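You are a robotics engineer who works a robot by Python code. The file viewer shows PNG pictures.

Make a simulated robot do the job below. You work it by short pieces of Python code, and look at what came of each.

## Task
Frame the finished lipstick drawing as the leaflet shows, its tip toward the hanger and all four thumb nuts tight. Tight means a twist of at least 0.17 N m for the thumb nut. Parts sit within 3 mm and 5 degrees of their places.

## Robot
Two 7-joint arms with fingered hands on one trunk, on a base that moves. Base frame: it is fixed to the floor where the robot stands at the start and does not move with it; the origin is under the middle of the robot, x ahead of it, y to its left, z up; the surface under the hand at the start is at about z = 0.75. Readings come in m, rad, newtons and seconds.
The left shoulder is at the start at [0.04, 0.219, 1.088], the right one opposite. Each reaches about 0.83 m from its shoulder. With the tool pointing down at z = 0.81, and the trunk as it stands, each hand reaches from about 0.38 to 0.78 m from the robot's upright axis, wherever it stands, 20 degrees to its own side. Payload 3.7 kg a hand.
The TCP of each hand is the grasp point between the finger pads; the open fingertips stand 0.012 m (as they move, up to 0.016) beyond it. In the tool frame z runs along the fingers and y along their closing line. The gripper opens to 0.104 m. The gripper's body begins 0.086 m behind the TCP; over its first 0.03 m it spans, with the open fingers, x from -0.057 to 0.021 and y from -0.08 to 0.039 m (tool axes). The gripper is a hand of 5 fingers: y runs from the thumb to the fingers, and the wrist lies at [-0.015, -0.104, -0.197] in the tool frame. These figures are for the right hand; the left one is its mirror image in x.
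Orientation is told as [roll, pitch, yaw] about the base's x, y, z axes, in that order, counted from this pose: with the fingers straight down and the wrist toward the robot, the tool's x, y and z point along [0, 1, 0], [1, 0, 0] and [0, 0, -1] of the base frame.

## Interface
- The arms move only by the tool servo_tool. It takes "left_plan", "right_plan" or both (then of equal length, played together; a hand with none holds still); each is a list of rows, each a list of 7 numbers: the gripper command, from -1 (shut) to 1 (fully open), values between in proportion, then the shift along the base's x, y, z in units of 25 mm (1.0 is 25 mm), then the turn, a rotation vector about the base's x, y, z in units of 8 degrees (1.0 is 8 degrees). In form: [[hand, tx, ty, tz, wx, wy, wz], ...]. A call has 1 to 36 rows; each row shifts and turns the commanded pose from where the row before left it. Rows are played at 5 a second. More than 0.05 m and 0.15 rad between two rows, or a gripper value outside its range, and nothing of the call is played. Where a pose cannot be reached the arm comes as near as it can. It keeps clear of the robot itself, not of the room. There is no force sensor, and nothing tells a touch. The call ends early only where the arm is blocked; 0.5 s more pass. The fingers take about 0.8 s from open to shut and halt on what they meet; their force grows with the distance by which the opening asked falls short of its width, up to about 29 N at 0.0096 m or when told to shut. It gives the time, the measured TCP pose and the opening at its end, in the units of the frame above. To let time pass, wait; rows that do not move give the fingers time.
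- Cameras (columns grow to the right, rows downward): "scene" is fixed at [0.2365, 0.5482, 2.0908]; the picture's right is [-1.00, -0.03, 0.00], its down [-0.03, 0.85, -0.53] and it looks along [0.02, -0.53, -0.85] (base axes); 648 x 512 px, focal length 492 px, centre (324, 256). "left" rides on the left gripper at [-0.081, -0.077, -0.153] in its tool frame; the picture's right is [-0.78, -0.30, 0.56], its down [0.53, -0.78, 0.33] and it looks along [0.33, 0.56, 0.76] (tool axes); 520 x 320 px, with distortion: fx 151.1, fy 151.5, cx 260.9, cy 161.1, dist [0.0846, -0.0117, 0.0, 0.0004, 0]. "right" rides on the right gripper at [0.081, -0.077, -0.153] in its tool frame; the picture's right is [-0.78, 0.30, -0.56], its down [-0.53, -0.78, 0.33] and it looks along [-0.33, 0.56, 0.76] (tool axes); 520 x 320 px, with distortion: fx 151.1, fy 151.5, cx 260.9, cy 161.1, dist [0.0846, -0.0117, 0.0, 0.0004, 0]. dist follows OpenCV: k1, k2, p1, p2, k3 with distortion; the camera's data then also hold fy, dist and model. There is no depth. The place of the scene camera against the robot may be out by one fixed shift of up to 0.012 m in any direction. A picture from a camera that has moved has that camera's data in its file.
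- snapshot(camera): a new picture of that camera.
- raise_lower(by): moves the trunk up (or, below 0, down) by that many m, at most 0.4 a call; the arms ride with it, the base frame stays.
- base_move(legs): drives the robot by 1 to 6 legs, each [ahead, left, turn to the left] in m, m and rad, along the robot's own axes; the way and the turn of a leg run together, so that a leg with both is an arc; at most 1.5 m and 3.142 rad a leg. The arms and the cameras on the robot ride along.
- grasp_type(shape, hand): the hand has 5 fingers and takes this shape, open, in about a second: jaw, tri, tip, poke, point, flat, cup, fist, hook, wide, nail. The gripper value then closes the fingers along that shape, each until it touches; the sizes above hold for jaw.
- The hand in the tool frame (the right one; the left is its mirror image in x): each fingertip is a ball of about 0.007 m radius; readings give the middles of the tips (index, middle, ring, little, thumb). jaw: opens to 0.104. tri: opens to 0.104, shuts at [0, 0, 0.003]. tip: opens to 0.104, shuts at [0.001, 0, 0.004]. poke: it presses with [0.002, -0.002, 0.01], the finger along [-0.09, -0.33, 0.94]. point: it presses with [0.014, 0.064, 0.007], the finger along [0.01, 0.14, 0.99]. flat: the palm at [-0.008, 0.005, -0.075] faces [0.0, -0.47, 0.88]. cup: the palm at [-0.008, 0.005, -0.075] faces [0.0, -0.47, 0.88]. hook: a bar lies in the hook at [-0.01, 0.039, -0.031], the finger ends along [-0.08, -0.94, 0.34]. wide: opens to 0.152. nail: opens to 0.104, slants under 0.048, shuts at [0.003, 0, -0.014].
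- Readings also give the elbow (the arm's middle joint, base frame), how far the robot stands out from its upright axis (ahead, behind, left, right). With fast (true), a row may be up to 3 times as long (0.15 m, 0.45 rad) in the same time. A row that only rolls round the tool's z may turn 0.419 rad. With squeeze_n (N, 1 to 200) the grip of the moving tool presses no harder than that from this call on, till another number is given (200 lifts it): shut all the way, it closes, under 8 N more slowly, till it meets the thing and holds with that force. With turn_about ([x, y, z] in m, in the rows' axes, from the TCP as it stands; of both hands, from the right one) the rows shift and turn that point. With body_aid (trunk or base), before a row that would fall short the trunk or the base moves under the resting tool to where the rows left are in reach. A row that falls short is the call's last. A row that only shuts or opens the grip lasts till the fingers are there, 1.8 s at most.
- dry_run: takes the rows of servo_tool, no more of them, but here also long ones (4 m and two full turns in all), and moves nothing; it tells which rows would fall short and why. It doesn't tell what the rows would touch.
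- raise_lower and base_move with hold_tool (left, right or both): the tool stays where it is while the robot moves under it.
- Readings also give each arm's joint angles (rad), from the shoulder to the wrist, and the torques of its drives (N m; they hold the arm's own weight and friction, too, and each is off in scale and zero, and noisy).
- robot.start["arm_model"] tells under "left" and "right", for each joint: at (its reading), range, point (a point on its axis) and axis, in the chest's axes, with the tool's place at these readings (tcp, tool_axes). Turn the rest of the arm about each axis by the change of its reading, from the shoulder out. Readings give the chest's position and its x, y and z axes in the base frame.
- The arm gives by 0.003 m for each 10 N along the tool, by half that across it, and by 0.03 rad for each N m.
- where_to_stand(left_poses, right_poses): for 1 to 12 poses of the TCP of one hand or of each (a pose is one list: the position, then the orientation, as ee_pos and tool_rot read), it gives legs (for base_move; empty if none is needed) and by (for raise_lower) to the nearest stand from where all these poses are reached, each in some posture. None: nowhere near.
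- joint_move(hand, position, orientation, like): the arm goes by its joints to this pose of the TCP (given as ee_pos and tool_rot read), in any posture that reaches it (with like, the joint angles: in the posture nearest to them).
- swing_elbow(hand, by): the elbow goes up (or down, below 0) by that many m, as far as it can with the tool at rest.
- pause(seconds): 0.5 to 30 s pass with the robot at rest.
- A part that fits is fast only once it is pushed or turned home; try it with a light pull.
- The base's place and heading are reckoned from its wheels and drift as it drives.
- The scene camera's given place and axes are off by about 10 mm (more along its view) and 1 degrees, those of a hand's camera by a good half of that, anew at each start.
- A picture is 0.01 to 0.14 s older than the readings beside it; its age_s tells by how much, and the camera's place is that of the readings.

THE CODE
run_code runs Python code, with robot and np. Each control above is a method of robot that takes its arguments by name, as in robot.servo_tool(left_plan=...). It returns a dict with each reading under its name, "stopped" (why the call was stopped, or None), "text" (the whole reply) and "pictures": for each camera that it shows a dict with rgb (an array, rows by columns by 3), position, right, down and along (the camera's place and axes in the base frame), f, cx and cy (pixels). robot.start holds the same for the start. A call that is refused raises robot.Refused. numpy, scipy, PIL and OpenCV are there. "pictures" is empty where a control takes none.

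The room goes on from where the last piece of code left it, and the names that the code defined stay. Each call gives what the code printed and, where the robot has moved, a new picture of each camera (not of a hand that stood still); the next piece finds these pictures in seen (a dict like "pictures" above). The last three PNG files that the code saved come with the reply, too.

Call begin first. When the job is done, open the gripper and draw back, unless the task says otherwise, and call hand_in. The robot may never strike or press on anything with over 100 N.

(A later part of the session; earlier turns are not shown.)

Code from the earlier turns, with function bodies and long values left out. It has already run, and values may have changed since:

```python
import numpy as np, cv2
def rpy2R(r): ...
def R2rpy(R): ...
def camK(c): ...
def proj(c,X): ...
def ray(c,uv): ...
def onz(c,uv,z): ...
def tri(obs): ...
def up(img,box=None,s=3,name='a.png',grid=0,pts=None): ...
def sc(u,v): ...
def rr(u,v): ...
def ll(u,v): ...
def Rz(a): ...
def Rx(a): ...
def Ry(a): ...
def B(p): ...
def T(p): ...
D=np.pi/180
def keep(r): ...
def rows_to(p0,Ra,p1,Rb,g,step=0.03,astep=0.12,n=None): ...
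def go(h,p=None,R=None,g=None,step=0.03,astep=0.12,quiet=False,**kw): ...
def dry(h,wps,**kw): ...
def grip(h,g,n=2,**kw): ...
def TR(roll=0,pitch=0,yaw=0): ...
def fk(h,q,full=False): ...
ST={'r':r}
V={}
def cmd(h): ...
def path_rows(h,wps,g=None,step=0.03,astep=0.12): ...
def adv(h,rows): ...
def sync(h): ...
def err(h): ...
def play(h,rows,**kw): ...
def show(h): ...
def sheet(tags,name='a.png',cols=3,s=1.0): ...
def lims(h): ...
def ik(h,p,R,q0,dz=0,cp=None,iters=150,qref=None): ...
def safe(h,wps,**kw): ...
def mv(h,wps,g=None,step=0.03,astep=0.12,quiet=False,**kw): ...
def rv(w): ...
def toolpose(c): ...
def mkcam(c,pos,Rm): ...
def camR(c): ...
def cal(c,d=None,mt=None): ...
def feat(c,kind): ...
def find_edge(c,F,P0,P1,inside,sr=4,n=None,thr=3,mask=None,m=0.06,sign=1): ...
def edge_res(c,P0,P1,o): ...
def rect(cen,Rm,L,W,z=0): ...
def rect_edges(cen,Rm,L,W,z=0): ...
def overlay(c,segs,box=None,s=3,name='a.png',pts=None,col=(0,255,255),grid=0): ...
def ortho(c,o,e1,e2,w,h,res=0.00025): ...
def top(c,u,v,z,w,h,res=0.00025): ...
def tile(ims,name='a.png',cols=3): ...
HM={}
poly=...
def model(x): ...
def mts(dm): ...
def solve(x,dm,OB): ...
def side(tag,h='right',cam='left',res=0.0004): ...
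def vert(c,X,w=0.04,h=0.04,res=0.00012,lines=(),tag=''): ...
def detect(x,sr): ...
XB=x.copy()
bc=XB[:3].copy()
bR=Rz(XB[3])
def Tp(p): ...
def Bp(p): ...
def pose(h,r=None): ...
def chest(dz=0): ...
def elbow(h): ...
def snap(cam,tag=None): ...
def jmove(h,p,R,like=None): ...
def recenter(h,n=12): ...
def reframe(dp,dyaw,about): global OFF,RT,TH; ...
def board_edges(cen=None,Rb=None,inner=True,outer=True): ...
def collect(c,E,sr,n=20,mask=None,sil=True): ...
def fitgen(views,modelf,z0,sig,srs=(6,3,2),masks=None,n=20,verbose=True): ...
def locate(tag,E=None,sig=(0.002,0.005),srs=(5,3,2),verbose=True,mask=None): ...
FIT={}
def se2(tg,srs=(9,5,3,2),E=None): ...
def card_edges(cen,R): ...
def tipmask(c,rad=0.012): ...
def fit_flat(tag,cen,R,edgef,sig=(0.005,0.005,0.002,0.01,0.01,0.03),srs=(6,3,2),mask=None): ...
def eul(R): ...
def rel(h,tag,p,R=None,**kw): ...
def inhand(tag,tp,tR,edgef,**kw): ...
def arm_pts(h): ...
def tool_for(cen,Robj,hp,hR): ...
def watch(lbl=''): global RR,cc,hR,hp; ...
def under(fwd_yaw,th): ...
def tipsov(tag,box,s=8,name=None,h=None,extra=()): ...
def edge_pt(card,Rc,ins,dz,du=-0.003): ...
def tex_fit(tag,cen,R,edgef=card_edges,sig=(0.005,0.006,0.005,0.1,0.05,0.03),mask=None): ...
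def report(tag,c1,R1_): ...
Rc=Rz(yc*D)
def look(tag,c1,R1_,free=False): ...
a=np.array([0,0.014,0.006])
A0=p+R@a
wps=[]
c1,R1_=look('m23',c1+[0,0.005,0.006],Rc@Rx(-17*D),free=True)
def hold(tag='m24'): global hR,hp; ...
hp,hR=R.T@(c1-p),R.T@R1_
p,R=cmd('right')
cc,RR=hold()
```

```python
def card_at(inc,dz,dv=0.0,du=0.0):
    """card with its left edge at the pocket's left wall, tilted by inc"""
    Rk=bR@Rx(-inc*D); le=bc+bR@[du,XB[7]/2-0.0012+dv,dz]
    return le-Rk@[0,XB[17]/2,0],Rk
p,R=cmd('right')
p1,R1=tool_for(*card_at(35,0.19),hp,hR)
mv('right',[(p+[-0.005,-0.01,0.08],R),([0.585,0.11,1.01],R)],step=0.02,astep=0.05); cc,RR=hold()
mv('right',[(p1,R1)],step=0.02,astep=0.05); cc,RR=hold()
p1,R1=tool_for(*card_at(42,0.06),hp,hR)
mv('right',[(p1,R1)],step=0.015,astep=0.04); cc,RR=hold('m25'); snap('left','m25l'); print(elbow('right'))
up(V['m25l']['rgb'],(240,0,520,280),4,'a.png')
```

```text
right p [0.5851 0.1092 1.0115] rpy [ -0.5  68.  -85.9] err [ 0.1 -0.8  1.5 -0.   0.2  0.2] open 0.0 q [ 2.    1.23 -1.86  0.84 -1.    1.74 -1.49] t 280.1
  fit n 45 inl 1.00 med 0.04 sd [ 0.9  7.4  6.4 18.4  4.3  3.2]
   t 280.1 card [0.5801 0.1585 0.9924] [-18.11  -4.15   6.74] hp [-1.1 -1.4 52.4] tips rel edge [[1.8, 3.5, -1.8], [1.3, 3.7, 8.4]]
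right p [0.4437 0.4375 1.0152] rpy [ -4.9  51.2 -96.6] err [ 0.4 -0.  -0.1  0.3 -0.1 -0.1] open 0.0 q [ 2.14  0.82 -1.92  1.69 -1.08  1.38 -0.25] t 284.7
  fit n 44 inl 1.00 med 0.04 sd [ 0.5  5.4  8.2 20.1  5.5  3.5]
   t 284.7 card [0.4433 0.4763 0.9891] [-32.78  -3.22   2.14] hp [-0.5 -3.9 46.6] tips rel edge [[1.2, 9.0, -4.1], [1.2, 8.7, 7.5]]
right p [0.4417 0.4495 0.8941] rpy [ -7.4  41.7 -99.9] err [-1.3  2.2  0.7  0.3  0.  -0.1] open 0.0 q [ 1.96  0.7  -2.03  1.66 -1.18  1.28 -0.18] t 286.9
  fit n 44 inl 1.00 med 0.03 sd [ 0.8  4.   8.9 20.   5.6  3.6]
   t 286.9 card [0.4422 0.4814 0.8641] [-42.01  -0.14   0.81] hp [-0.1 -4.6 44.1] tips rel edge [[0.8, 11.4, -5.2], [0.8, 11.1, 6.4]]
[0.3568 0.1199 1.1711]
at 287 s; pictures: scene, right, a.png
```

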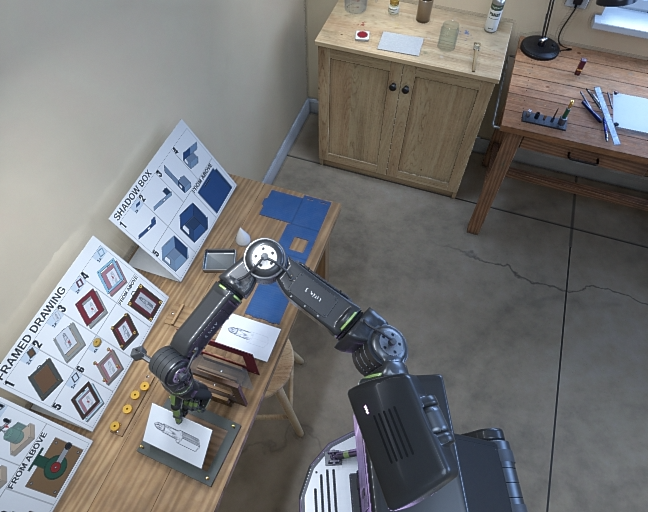

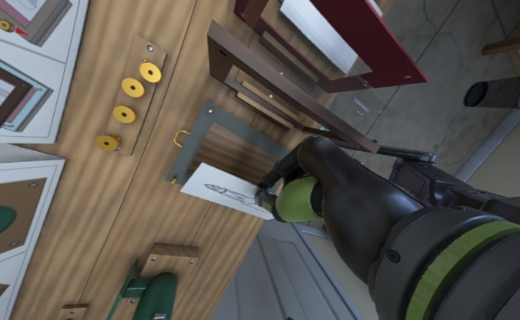

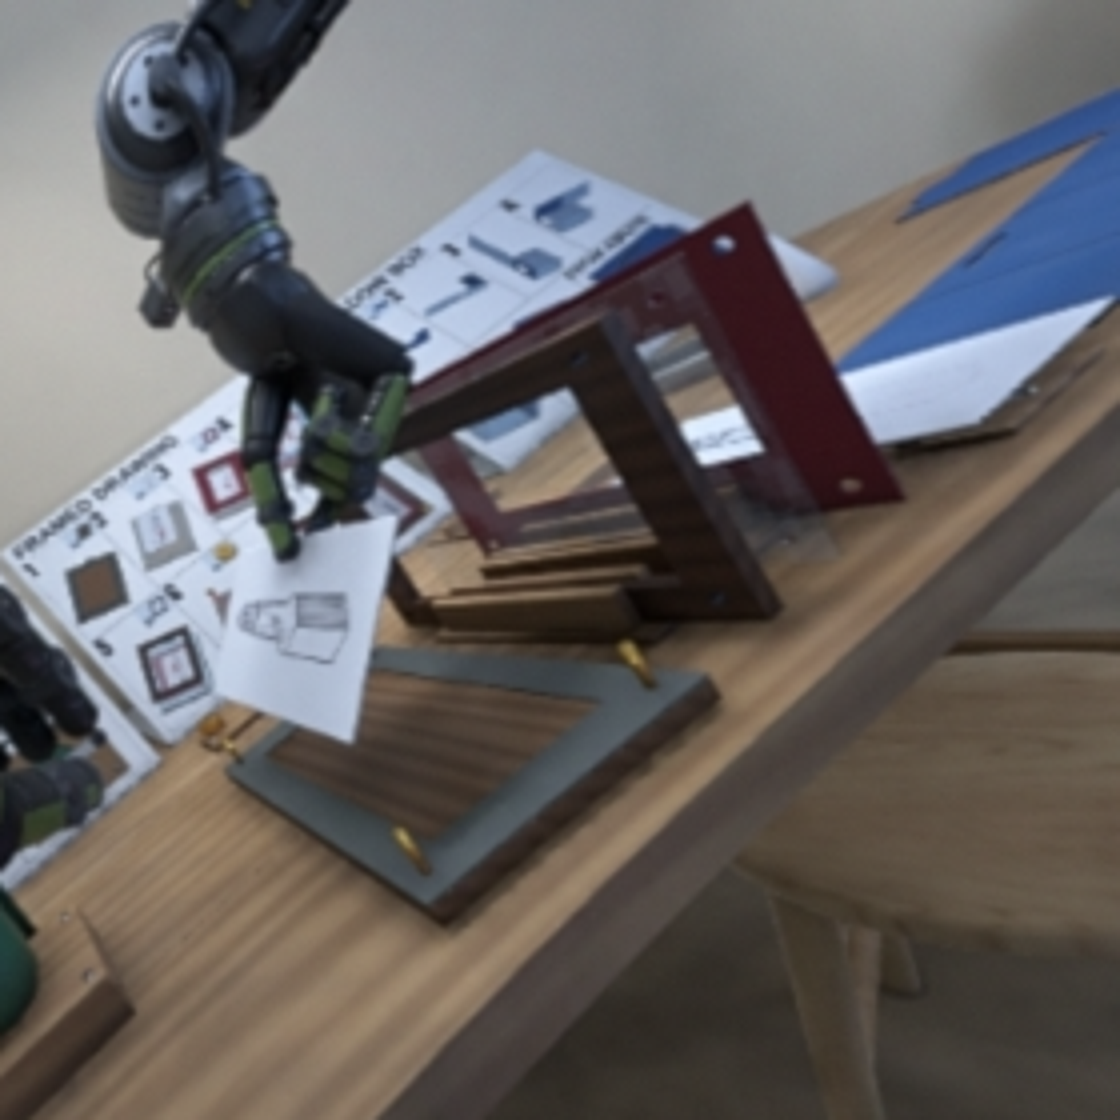

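```python
locate('k12l',sig=(0.003,0.006)); V['m25l']['d']=V['k12l']['d']; DL=V['k12l']['d'].copy()
# frame and mat in the rack
def plate_edges(cen,R,t,win,kind,side):
    E=[]
    for e in rect_edges(cen,R,XB[4],XB[5],side*t/2): E.append(('po',kind,*e))
    if win:
        for e in rect_edges(cen,R,win[0],win[1],side*t/2): E.append(('pi',kind,e[0],e[1],-e[2]))
    return E
def box_sil(c,cen,R,t,win,kind):
    """silhouette edges of a plate as camera c sees it"""
    E=[]; q=R.T@(c['position']-cen); s=np.sign(q[2])
    for dims,sg,nm in (((XB[4],XB[5]),1,'po'),(win,-1,'pi')):
        if dims is None: continue
        A=rect_edges(cen,R,dims[0],dims[1],s*t/2); Bk=rect_edges(cen,R,dims[0],dims[1],-s*t/2)
        for a_,b_ in zip(A,Bk):
            ins=sg*a_[2]; vis=np.dot(c['position']-a_[0],-ins)>0
            e=b_ if vis else a_; E.append((nm,kind,e[0],e[1],ins))
    return E
def fit_plate(tags_,cen,R,t,win,kind,sig=(0.005,0.005,0.005,0.03,0.03,0.03),srs=(6,3,2),dims=False,masks=None,skip=(),n=20,verbose=True):
    cs=[cal(t_) if isinstance(t_,str) else t_ for t_ in tags_]; z=np.zeros(9); sg=np.r_[sig,[0.003 if dims else 1e-6]*3]
    def mdl(z,c): return box_sil(c,cen+z[:3],rv(z[3:6])@R,t+z[6],None if win is None else np.array(win)+z[7:9],kind)
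    for sr in srs:
        OB=[[(j,o) for j,o in collect(c,mdl(z,c),sr,n,masks[i] if masks else HM[c['cam']]) if j not in skip] for i,c in enumerate(cs)]
        def res(z):
            out=[np.zeros(0)]
            for c,ob in zip(cs,OB):
                E=mdl(z,c); out+=[edge_res(c,E[j][2],E[j][3],o) for j,o in ob]
            return np.concatenate(out)
        for it in range(10):
            r0=res(z); J=np.array([(res(z+1e-6*np.eye(9)[k])-r0)/1e-6 for k in range(9)]).T
            s=max(0.3,sr/3*0.6**it); w=1/(1+(r0/s)**2/2)/0.35**2; H=J.T@(w[:,None]*J)+np.diag(1/sg**2)
            z=z-np.linalg.solve(H,J.T@(w*r0)+z/sg**2)
    r0=res(z); FIT['OB']=OB
    if verbose: print('  fit n',len(r0),'inl %.2f'%np.mean(np.abs(r0)<0.7),'med %.2f'%np.median(np.abs(r0)),'sd',np.round(1000*np.sqrt(np.diag(np.linalg.inv(H)))[:6],1), ('t,win',t+z[6],np.array(win)+z[7:9]) if dims else '')
    return cen+z[:3],rv(z[3:6])@R
Rup=Rz(0.079)@Rx(90*D)
fr,frR=fit_plate(['lc2','lc3','ln3','k12l','lc0','lc1','lc5','ln2'],np.array([0.4565,0.3405,0.837]),Rup,0.010,(0.166,0.11),'dark',dims=True); print(fr,eul(frR))
mt,mtR=fit_plate(['rc3','rn0','rc4','k0','k1','k7','k13','m10'],np.array([0.463,0.254,0.837]),Rup,0.002,(0.146,0.078),'redc',dims=True); print(mt,eul(mtR))
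c=cal('m25l')
cs=[locate('m25',sig=(0.003,0.005)),c]
z=fitgen(lambda z:cs,lambda z:card_edges(cc+z[:3],rv(z[3:])@RR),np.zeros(6),(0.005,0.01,0.01,0.2,0.1,0.1),(8,4,2)); cc2,RR2=cc+z[:3],rv(z[3:])@RR; print(cc2,eul(RR2))
tile([overlay(cs[1],[e[2:4] for e in card_edges(cc2,RR2)+board_edges()+box_sil(cs[1],fr,frR,0.01,(0.166,0.11),'')],(270,60,450,250),4,None),overlay(cs[0],[e[2:4] for e in card_edges(cc2,RR2)+board_edges()],(150,80,330,250),4,None)],'a.png')
```

```text
fit n 118 inl 0.93 med 0.13 sd [0.8 0.8 1.2 3.  2.  2.9]
   k12l d mm [-1.4  2.  -0.3] deg [ 0.21 -0.07  0.24]
  fit n 734 inl 0.80 med 0.28 sd [0.  0.  0.1 0.9 0.7 0.5] ('t,win', np.float64(0.010607831671703054), array([0.1728, 0.112 ]))
[0.457  0.3394 0.8373] [89.9   0.1   4.43]
  fit n 986 inl 0.71 med 0.39 sd [0.  0.  0.  0.8 0.7 0.4] ('t,win', np.float64(0.0006556814589710211), array([0.1466, 0.0776]))
[0.463  0.2525 0.8369] [89.19  0.13  4.62]
  fit n 82 inl 0.82 med 0.19 sd [0.6 0.6 0.7 4.8 4.5 1.9]
   m25 d mm [-0.6  2.9 -8.5] deg [-0.06 -0.29 -0.14]
  fit n 99 inl 0.82 med 0.23 sd [0.1 0.1 0.2 2.5 2.8 1.9]
[0.4419 0.4828 0.861 ] [-42.72   1.13  -0.22]
at 287 s; pictures: a.png
```

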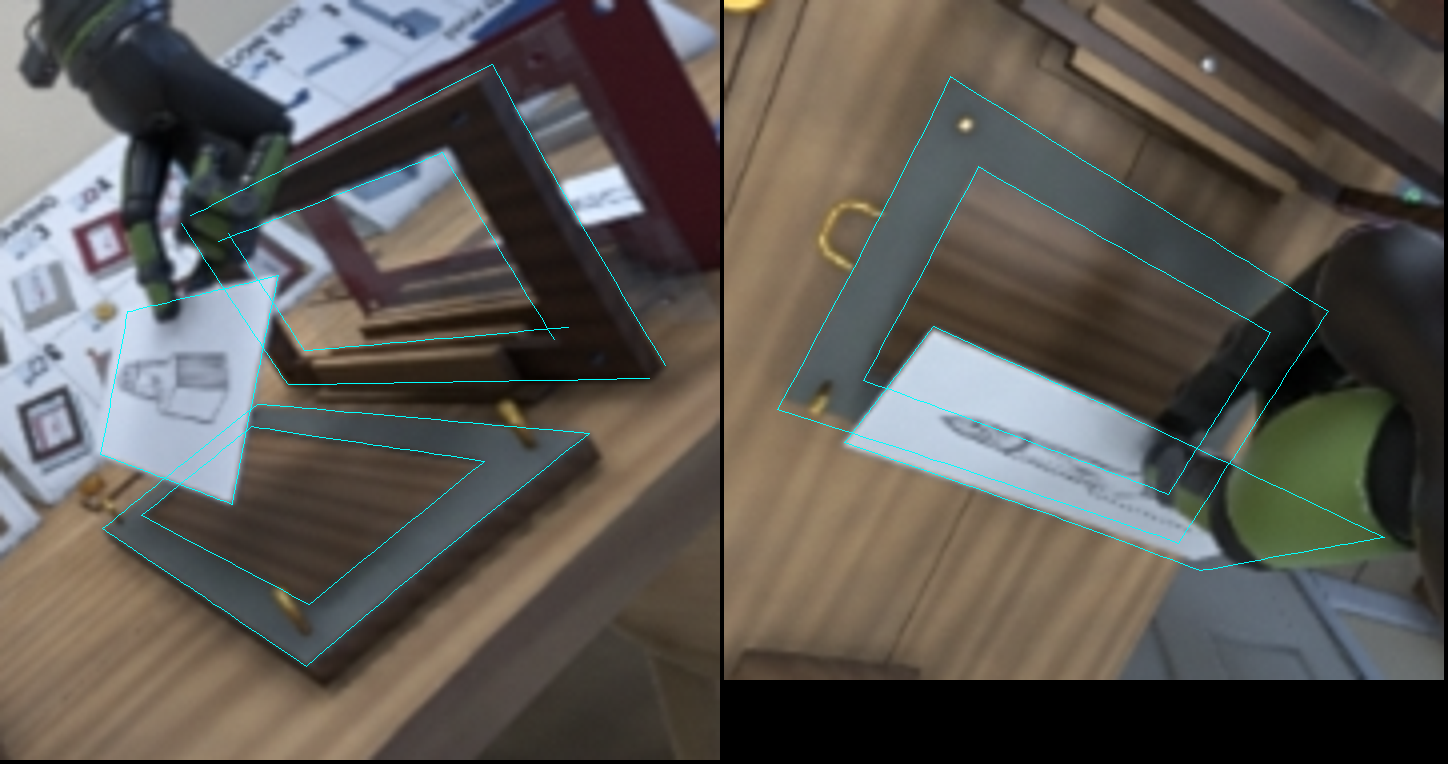

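```python
def handmask(c,tag=None,h=None,tool=None,tips=None,own=True):
    H,W=np.asarray(c['rgb']).shape[:2]; m=np.zeros((H,W),np.uint8)
    h=h or c['cam']; p,R=tool or c['tool']; tips=V[tag]['tips'] if tips is None else tips; sx=1 if h=='right' else -1
    def cap(a,b,r):
        for s in np.linspace(0,1,10):
            X=p+R@(np.array(a)*(1-s)+np.array(b)*s); q=(X-c['position'])@camR(c)
            if q[2]<0.02 or np.hypot(q[0],q[1])>2.0*q[2]: continue
            uv=proj(c,X)[0]; cv2.circle(m,(int(round(uv[0])),int(round(uv[1]))),int(c['f']*r*np.linalg.norm(q)/q[2]**2+2),1,-1)
    for i,x in enumerate((0.010,-0.010,-0.028,-0.045)):
        b=np.array([sx*x,0.027,-0.084]); t=tips[i]; d=np.linalg.norm(t-b); n=np.cross(t-b,[1,0,0]); n/=np.linalg.norm(n); n*=np.sign(n[1]+1e-9+0.5*n[2])
        mid=(b+t)/2+n*np.sqrt(max(0.047**2-d*d/4,0)); cap(t,mid,0.011); cap(mid,b,0.012); cap(b,[sx*x*0.6,-0.04,-0.13],0.016)
    t=tips[4]; cap(t,[0,min(-0.033,t[1]*0.65),-0.055],0.013); cap([0,min(-0.033,t[1]*0.65),-0.055],[0,-0.035,-0.1],0.02)
    if h==c['cam']:
        pl=poly[2:12].copy(); pl=np.r_[pl,[[290,180],[298,160]]]
        if h=='left': pl[:,0]=521-pl[:,0]; pl[:4,1]-=10
        mm=np.zeros_like(m); cv2.fillPoly(mm,[pl],1); m|=cv2.dilate(mm,np.ones((7,7)))
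    else:
        cap([0,-0.04,-0.13],[-sx*0.015,-0.104,-0.197],0.045); cap([sx*0.081,-0.077,-0.153],[sx*0.081,-0.077,-0.17],0.03)
    return m>0
def polymask(c,Ps,dil=3):
    H,W=np.asarray(c['rgb']).shape[:2]; m=np.zeros((H,W),np.uint8)
    X=np.concatenate([Ps[i]+np.linspace(0,1,12)[:,None]*(Ps[(i+1)%len(Ps)]-Ps[i]) for i in range(len(Ps))])
    q=(X-c['position'])@camR(c); X=X[(q[:,2]>0.01)&(np.hypot(q[:,0],q[:,1])<2.3*q[:,2])]
    if len(X)>2: cv2.fillPoly(m,[np.round(proj(c,X)).astype(np.int32)],1)
    return cv2.dilate(m,np.ones((2*dil+1,)*2))>0
V['m25']['d']=np.zeros(6); c=cal('m25'); mk=handmask(c,'m25')|polymask(c,rect(cc2,RR2,XB[16],XB[17]))
c=locate('m25',sig=(0.003,0.005),mask=mk,srs=(4,2,1.5))
pts_=np.concatenate([o[:,1:3] for j,o in FIT['OB'][0]])
c['rgb']=np.where(mk[...,None],np.asarray(c['rgb'])//2,c['rgb'])
overlay(c,[e[2:4] for e in board_edges()],(150,80,330,250),6,'a.png',pts=pts_)
def card_both(tr,tl,cc,RR,sig=(0.005,0.01,0.01,0.2,0.1,0.1),srs=(8,4,2),scene=None):
    cr=cal(tr); cl=cal(tl); cs=[cr,cl]; mks=[handmask(cr,tr),handmask(cl,tl)|handmask(cl,tr,'right',cr['tool'])]
    if scene: cs.append(cal(scene)); mks.append(handmask(cs[-1],tr,'right',cr['tool']))
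    z=fitgen(lambda z:cs,lambda z:card_edges(cc+z[:3],rv(z[3:])@RR),np.zeros(6),sig,srs,masks=mks); return cc+z[:3],rv(z[3:])@RR
snap('scene','m25s')
for d in (V['m25']['d'].copy(),np.zeros(6)):
    V['m25']['d']=d; cc2,RR2=card_both('m25','m25l',cc,RR,scene='m25s'); print(cc2,eul(RR2))
```

```text
fit n 77 inl 0.95 med 0.17 sd [0.6 0.6 0.9 4.9 4.5 1.8]
   m25 d mm [0.6 2.4 3.2] deg [ 0.06  0.3  -0.1 ]
  fit n 169 inl 0.89 med 0.18 sd [0.1 0.1 0.2 1.9 2.2 1.7]
[0.4425 0.485  0.8636] [-41.33  -0.25   0.86]
  fit n 163 inl 0.85 med 0.25 sd [0.1 0.1 0.2 2.9 2.3 1.8]
[0.4429 0.4848 0.8625] [-44.26  -0.44   0.97]
at 287 s; pictures: a.png
```

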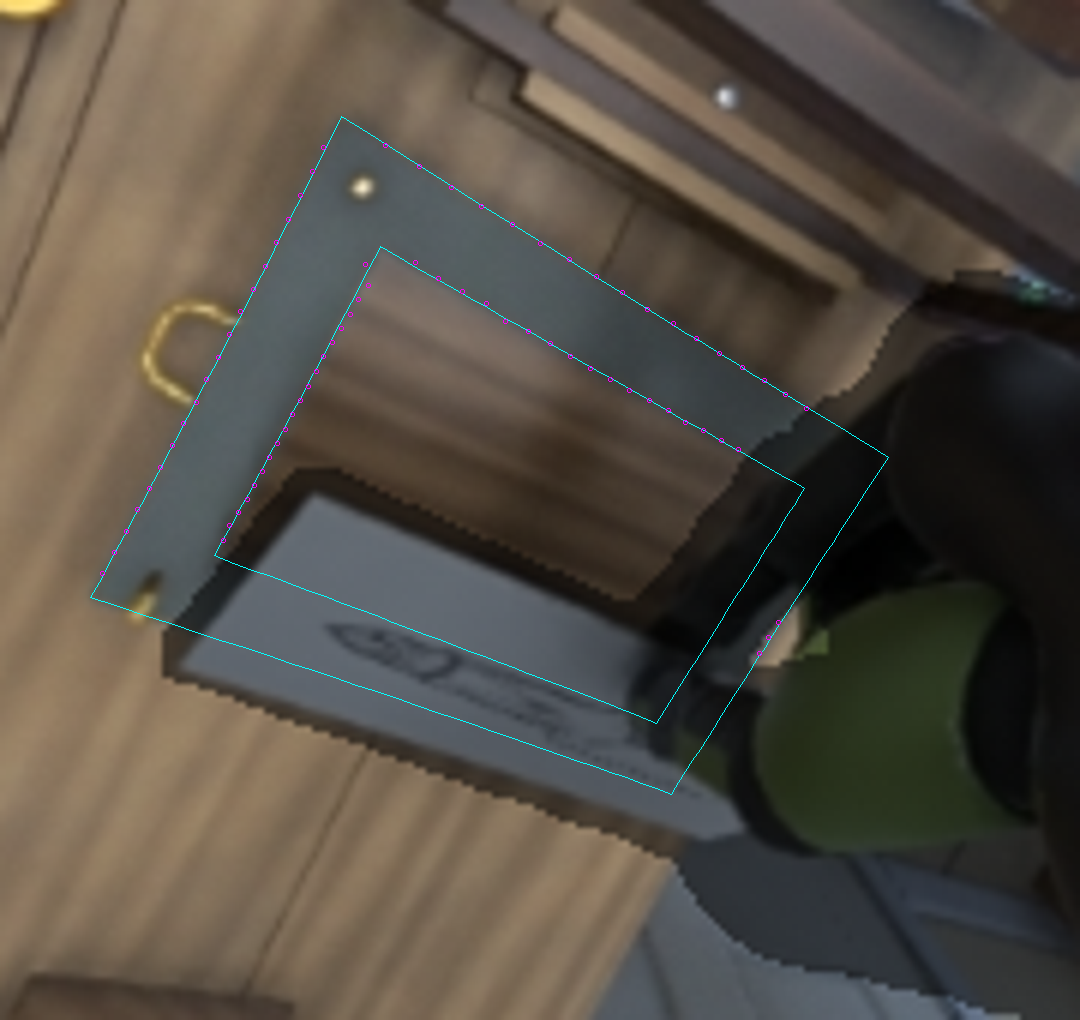

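```python
V['m25']['d']=np.array([0.0006,0.0024,0.0032,0.06*D,0.3*D,-0.1*D]); cc,RR=card_both('m25','m25l',cc,RR,scene='m25s'); DR=V['m25']['d'].copy()
p,R=cal('m25')['tool']; hp,hR=R.T@(cc-p),R.T@RR
DORS=np.array([[x,y,z] for x in (0.02,-0.015,-0.052) for y,z in ((0.041,-0.033),(0.038,-0.085),(0.003,-0.113),(-0.025,-0.128))]+[[x,-0.034,-0.165] for x in (0.01,-0.035)]+[[-0.015,-0.104,-0.197],[0.081,-0.077,-0.165]])
RAD=np.r_[np.zeros(14),0.048,0.03]
def clear_frame(p,R):
    X=(p+DORS@R.T-fr)@frR; out=[]
    for x,r in zip(X,RAD):
        dz=max(abs(x[2])-0.0053,0); dx=max(abs(x[0])-0.108,0); dy=max(abs(x[1])-0.08,0)
        ins=min(0.086-abs(x[0]),0.056-abs(x[1])); out.append((np.hypot(dz,ins) if ins>0 else np.linalg.norm([dx,dy,dz]))-r)
    return np.round(np.array(out)*1000).astype(int)
for dz in (0.06,0.04,0.02,0.0):
    p1,R1=tool_for(*card_at(42,dz),hp,hR); print(dz,p1,clear_frame(p1,R1))
p1,R1=tool_for(*card_at(42,0.008,-0.001),hp,hR)
if clear_frame(p1,R1).min()>8:
    rel('right','m25',p1,R1,step=0.01)
    def both(tag,cc,RR):
        snap('right',tag); snap('left',tag+'l'); snap('scene',tag+'s'); V[tag+'l']['d']=DL; V[tag]['d']=DR.copy(); c=cal(tag)
        mk=handmask(c,tag)|polymask(c,rect(cc,RR,XB[16],XB[17]))
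        z=fitgen(lambda z:[cal(tag,z)],lambda z:board_edges(),DR,[0.0012]*3+[0.004]*3,(3,2,1.5),masks=[mk]); V[tag]['d']=z
        cc,RR=card_both(tag,tag+'l',cc,RR,scene=tag+'s'); C=(rect(cc,RR,XB[16],XB[17])-bc)@bR*1000
        p,R=cal(tag)['tool']
        print('   d',np.round(z[:3]*1000,1),'rot',eul(bR.T@RR),'corners FL,FR,NR,NL',np.round(C,1).tolist(),'tips rel edge',np.round([1000*RR.T@(p+R@tp-edge_pt(cc,RR,0,0,0)) for tp in V[tag]['tips'][[0,4]]],1).tolist())
        tile([overlay(cal(tag+'l'),[e[2:4] for e in card_edges(cc,RR)],(280,80,440,240),4.5,None),overlay(cal(tag),[e[2:4] for e in card_edges(cc,RR)],(150,80,330,250),4.2,None)],'a.png')
        return cc,RR
    cc,RR=both('m26',*card_at(42,0.008,-0.001))
```

```text
fit n 169 inl 0.89 med 0.18 sd [0.1 0.1 0.2 1.9 2.2 1.7]
0.06 [0.443  0.4475 0.8952] [ 48  22  63  94  54  28  68 100  60  36  75 106 124 130 154 118]
0.04 [0.443  0.4475 0.8752] [ 53  16  45  76  57  22  51  82  62  28  58  88 104 110 134  99]
0.02 [0.443  0.4475 0.8552] [ 64  16  30  59  67  22  36  65  64  28  44  72  84  91 115  80]
0.0 [0.443  0.4475 0.8352] [69 27 23 44 76 28 29 51 64 31 35 58 65 72 97 61]
right p [0.4438 0.4415 0.8394] rpy [  -7.7   40.9 -100.1] err [ 0.8 -1.5 -0.2  0.3  0.1 -0.2] open 0.0 q [ 1.87  0.69 -2.09  1.66 -1.24  1.18 -0.18] t 288.6
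  fit n 85 inl 0.96 med 0.19 sd [0.3 0.3 0.5 3.5 3.1 1.5]
  fit n 183 inl 0.95 med 0.20 sd [0.1 0.1 0.2 1.9 2.  1.6]
   d [0.1 1.7 1.6] rot [-42.35   0.65  -0.64] corners FL,FR,NR,NL [[83.5, 48.2, 4.8], [83.5, -29.6, 75.7], [-81.8, -27.8, 77.6], [-81.7, 50.0, 6.7]] tips rel edge [[0.7, 8.2, -2.8], [1.9, 7.3, 9.4]]
at 289 s; pictures: scene, right, a.png
```

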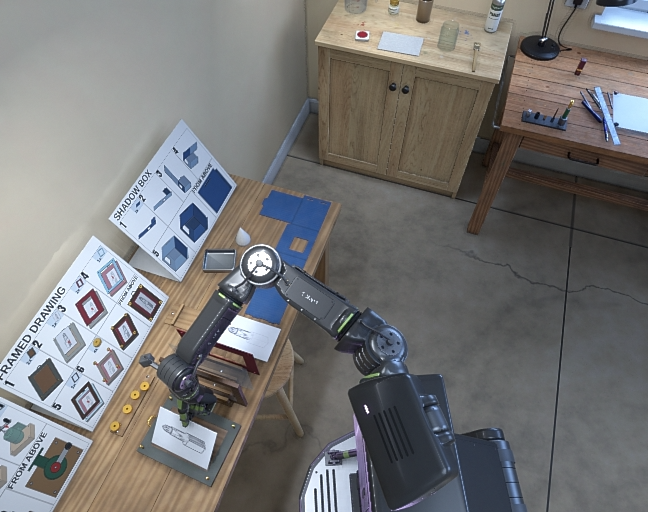

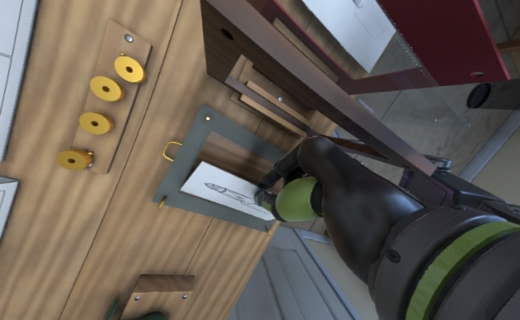

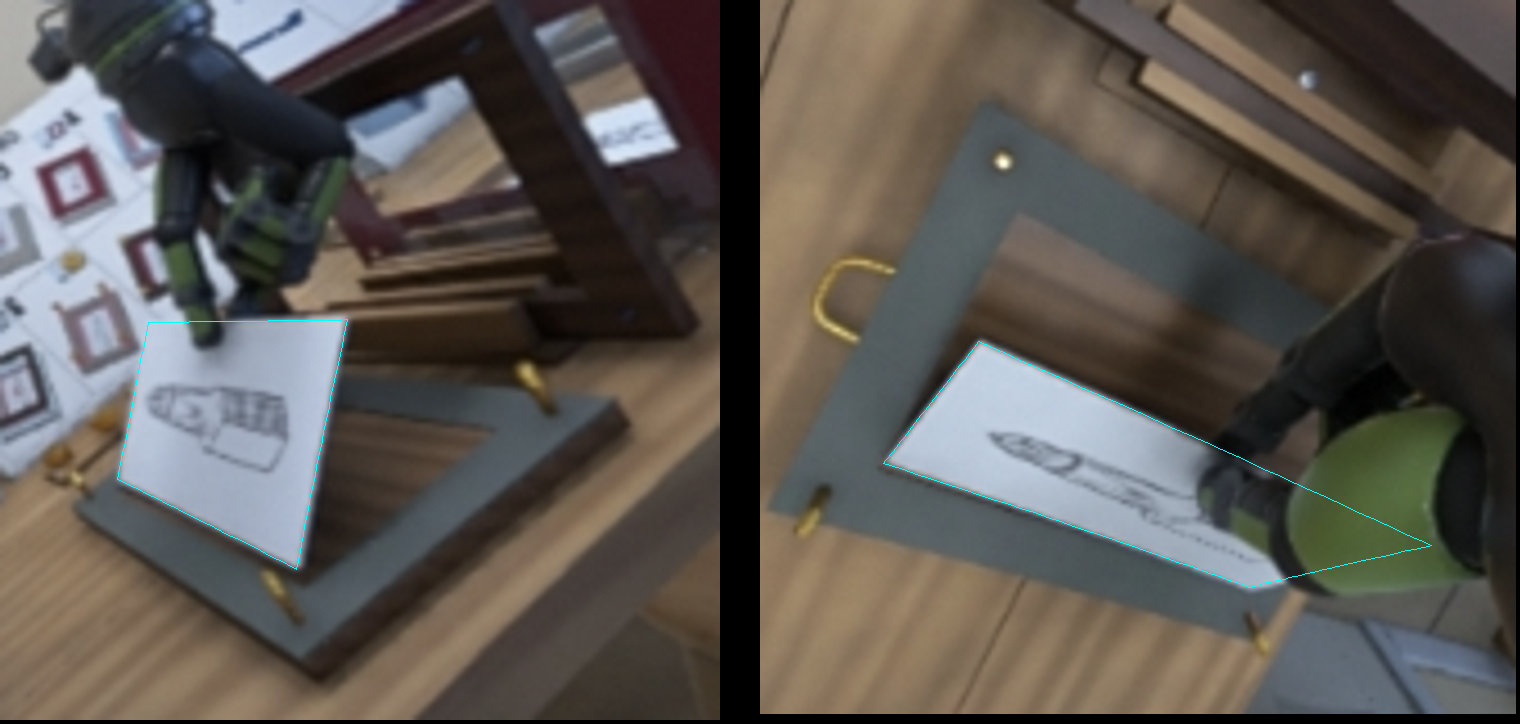

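```python
def nudge(h,dp=(0,0,0),w=(0,0,0),about=None,**kw):
    """shift (board axes not needed: table axes) and turn (deg) about a point given relative to the commanded TCP"""
    p,R=cmd(h); Q=rv(np.array(w)*D); a=np.zeros(3) if about is None else np.array(about)
    kw.setdefault('step',0.003); kw.setdefault('astep',0.03); kw.setdefault('quiet',True)
    return mv(h,[(p+a-Q@a+np.array(dp),Q@R)],**kw)
p,R=cal('m26')['tool']; le=cc+RR@[0,XB[17]/2,0]
nudge('right',(-0.0009,0.002,-0.0065),(0,-0.5,0.6),le-p)
cc,RR=both('m27',cc+[-0.0009,0.002,-0.006],RR)
```

```text
fit n 75 inl 1.00 med 0.15 sd [0.2 0.3 0.5 3.6 3.1 1.6]
  fit n 183 inl 0.94 med 0.17 sd [0.1 0.1 0.2 2.  2.1 1.7]
   d [0.9 1.5 2.1] rot [-42.44   0.18  -0.01] corners FL,FR,NR,NL [[83.2, 50.7, 0.5], [83.4, -27.0, 71.6], [-81.8, -27.0, 72.1], [-82.0, 50.7, 1.0]] tips rel edge [[0.7, 8.5, -3.0], [2.1, 9.1, 8.6]]
at 290 s; pictures: scene, right, a.png
```

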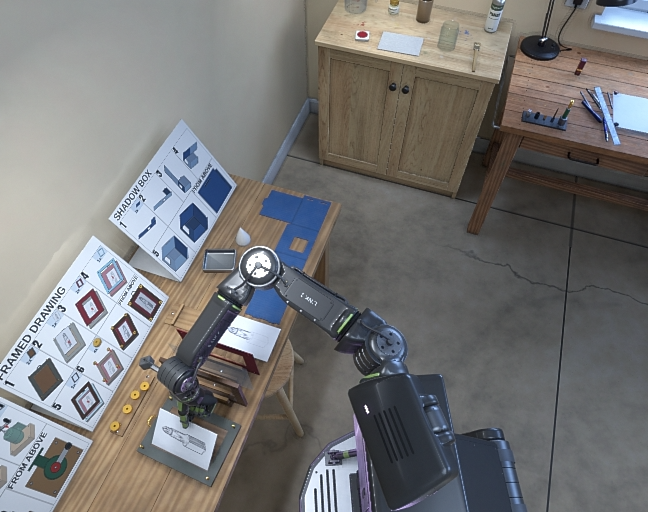

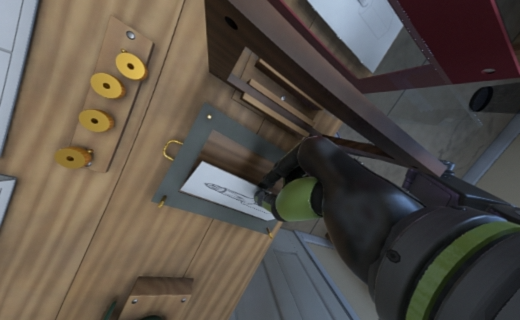

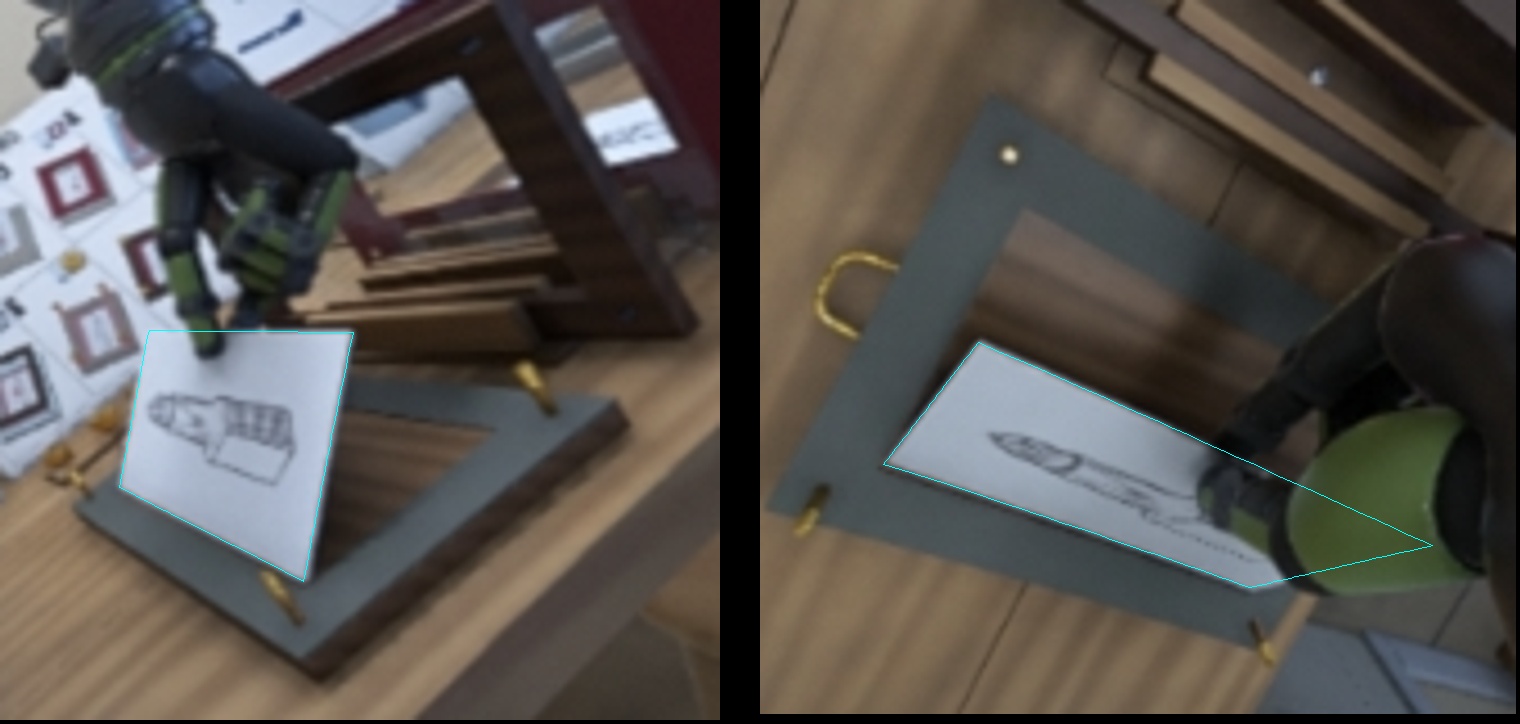

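```python
def arc(a0,a1,L=0.097,n=4,dv=0,dz=0,du=0,rot=0,piv=np.zeros(3),g=None):
    p,R=cmd('right'); A=p+R@piv; wps=[]
    for s in np.linspace(0,1,n+1)[1:]:
        a=(a0+(a1-a0)*s)*D; Rn=bR@Rx(-rot*s*D)@bR.T@R
        wps.append((A+bR@[du*s,-L*(np.cos(a)-np.cos(a0*D))+dv*s,L*(np.sin(a)-np.sin(a0*D))+dz*min(1,2*s)]-Rn@piv,Rn))
    print('clear',[clear_frame(w[0]+DR[:3],w[1]).min() for w in wps])
    assert min(clear_frame(w[0]+DR[:3],w[1]).min() for w in wps)>6
    return mv('right',wps,step=0.006,astep=0.05,quiet=True,g=g)
arc(42.4,30,dv=0.0025,dz=-0.001,du=-0.0006)
cc,RR=both('m28',*card_at(30,0.0))
```

```text
clear [np.int64(21), np.int64(18), np.int64(16), np.int64(14)]
  fit n 75 inl 0.92 med 0.16 sd [0.2 0.2 0.5 3.4 2.9 1.5]
  fit n 189 inl 0.98 med 0.19 sd [0.1 0.1 0.1 2.2 1.9 1.6]
   d [0.3 1.5 1.5] rot [-28.84  -0.37   0.18] corners FL,FR,NR,NL [[82.6, 53.8, 0.4], [82.6, -38.4, 51.2], [-82.7, -38.9, 50.1], [-82.6, 53.3, -0.7]] tips rel edge [[0.7, 7.8, -2.9], [1.4, 10.1, 7.7]]
at 291 s; pictures: scene, right, a.png
```

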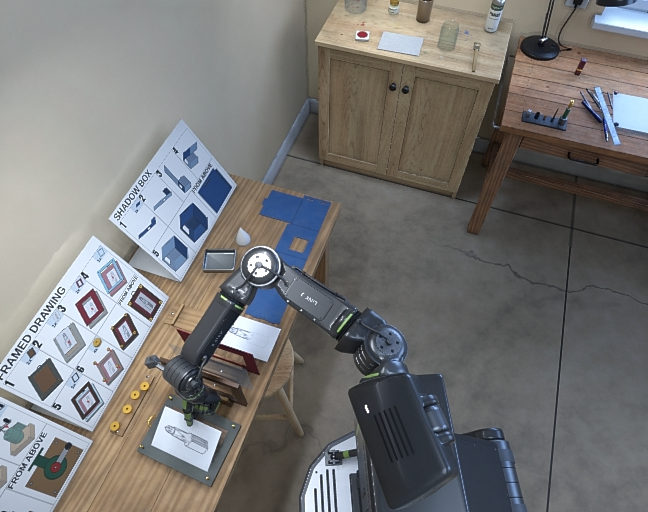

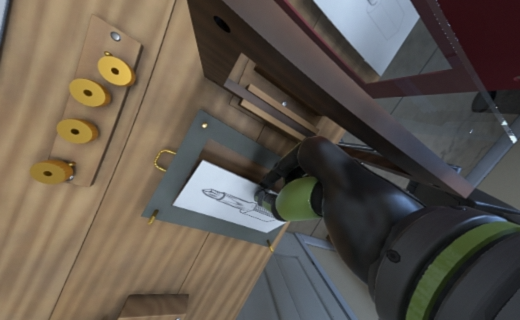

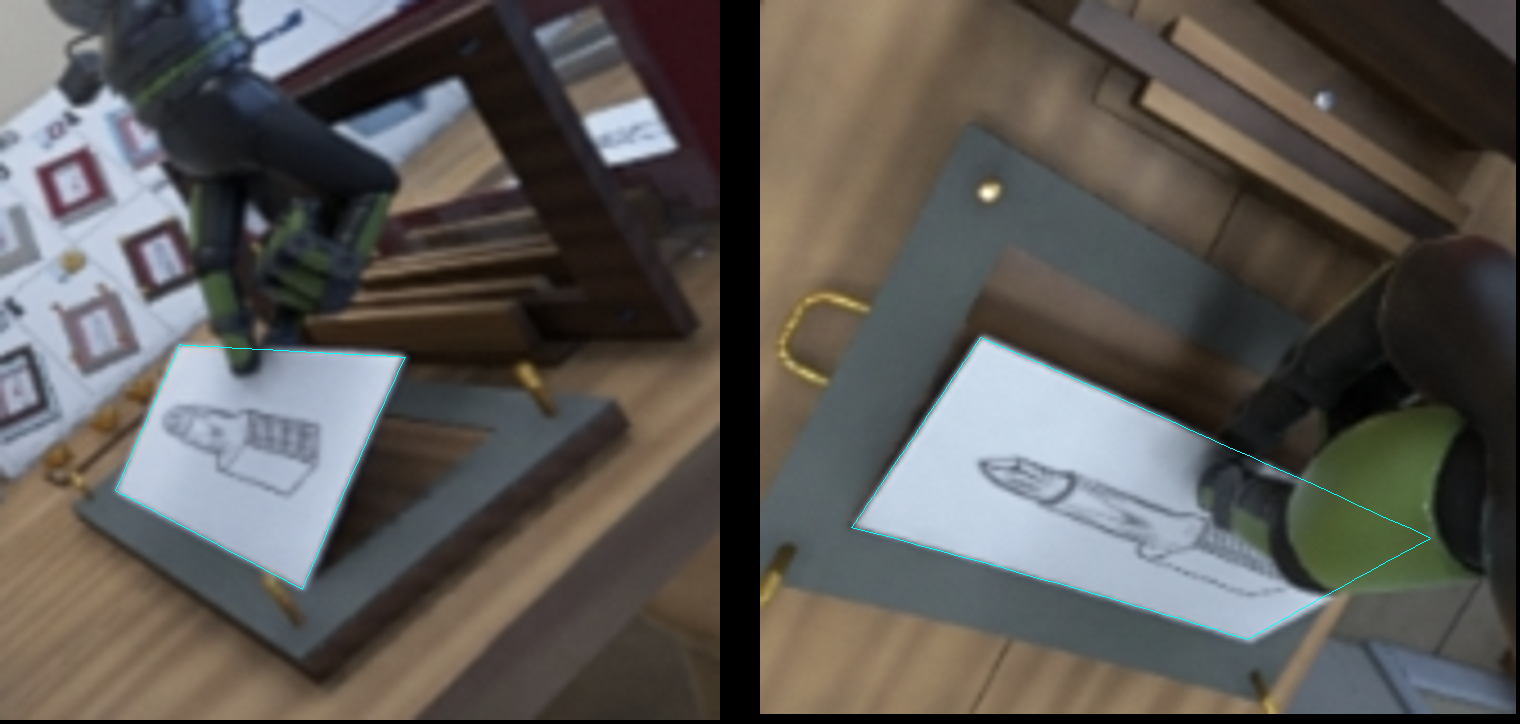

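```python
p,R=cmd('right'); rows=[]
gs=[-0.95,-0.9,-0.85,-0.8,-0.75,-0.7]; dy=[0.0005,0.0015,0.002,0.002,0.002,0.0015]
for g,d_ in zip(gs,dy): rows+=rows_to(p,R,p-R[:,1]*d_,R,g,n=1)
play('right',rows+[[-0.7,0,0,0,0,0,0]]); show('right'); print(np.array(ST['r']['right_fingertips'])[[0,4]]*1000)
cc,RR=both('m29',cc,RR)
```

```text
right p [0.4434 0.4416 0.8228] rpy [ -6.9  40.7 -99. ] err [ 0.5 -0.6  1.4 -0.1  0.1 -0.1] open 0.0139 q [ 1.84  0.69 -2.1   1.66 -1.28  1.15 -0.18] t 293.2
[[  0.8  14.9   3.5]
 [ -0.1 -15.2   3.1]]
  fit n 77 inl 0.94 med 0.15 sd [0.2 0.2 0.5 3.5 2.9 1.5]
  fit n 184 inl 0.97 med 0.18 sd [0.1 0.1 0.2 2.2 1.9 1.6]
   d [-0.   1.6  1.4] rot [-30.74  -0.39   0.26] corners FL,FR,NR,NL [[82.6, 53.9, 0.4], [82.6, -36.6, 54.2], [-82.6, -37.4, 53.1], [-82.6, 53.1, -0.7]] tips rel edge [[-1.1, 8.2, -5.3], [2.3, 17.1, 23.2]]
at 293 s; pictures: scene, right, a.png
```

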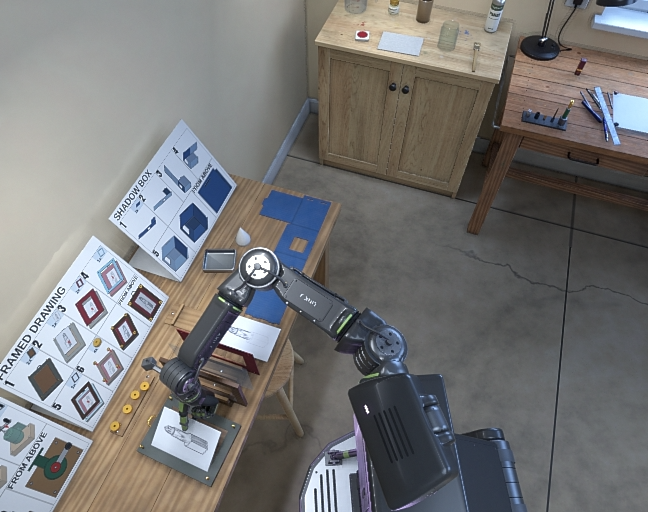

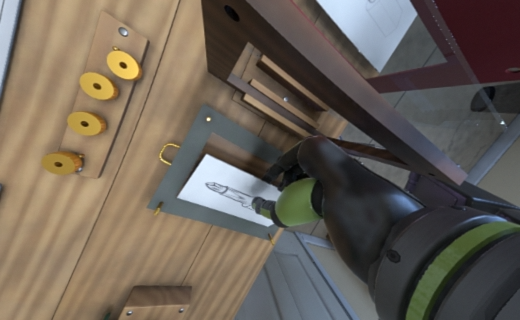

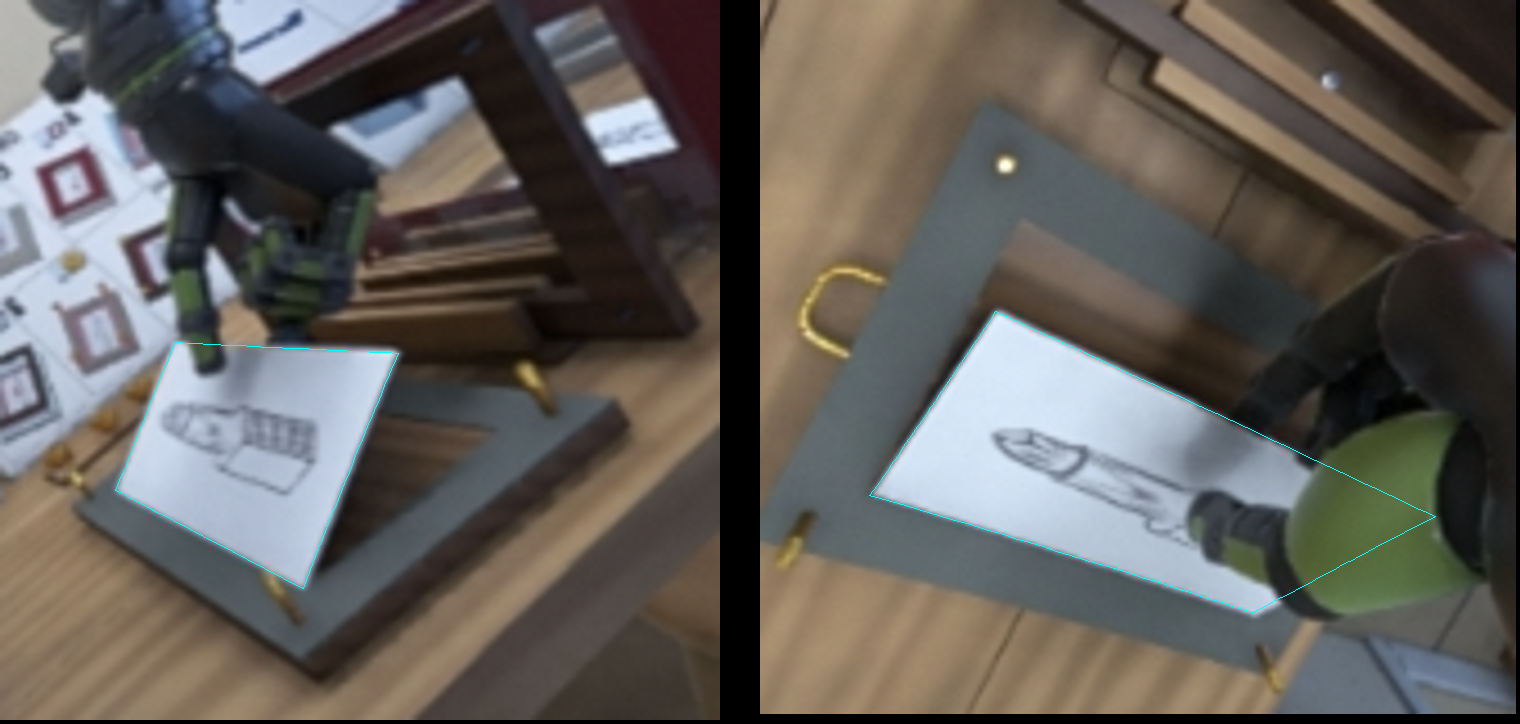

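```python
arc(30.7,16,L=0.103,n=5,rot=9,piv=np.array([0,0.011,-0.002]))
cc,RR=both('m30',*card_at(16,0.0)); p,R=cal('m30')['tool']; print('ball',(p+R@V['m30']['tips'][0]-bc)@bR*1000,'thumb',(p+R@V['m30']['tips'][4]-bc)@bR*1000,clear_frame(p,R))
```

```text
clear [np.int64(21), np.int64(22), np.int64(22), np.int64(23), np.int64(25)]
  fit n 62 inl 0.97 med 0.21 sd [0.1 0.2 0.4 3.6 2.3 1.3]
  fit n 182 inl 0.97 med 0.18 sd [0.1 0.1 0.1 2.8 1.8 1.5]
   d [0.1 2.6 1.5] rot [-16.03  -0.49   0.12] corners FL,FR,NR,NL [[82.4, 53.7, 0.7], [82.4, -47.5, 29.8], [-82.9, -47.9, 28.4], [-82.8, 53.3, -0.7]] tips rel edge [[-1.2, 7.1, -7.2], [2.0, 26.7, 15.4]]
ball [ -1.4434 -42.8593  20.2029] thumb [  1.5635 -17.7242  36.5176] [42 47 25 40 48 46 31 46 52 30 37 52 47 55 79 46]
at 295 s; pictures: scene, right, a.png
```

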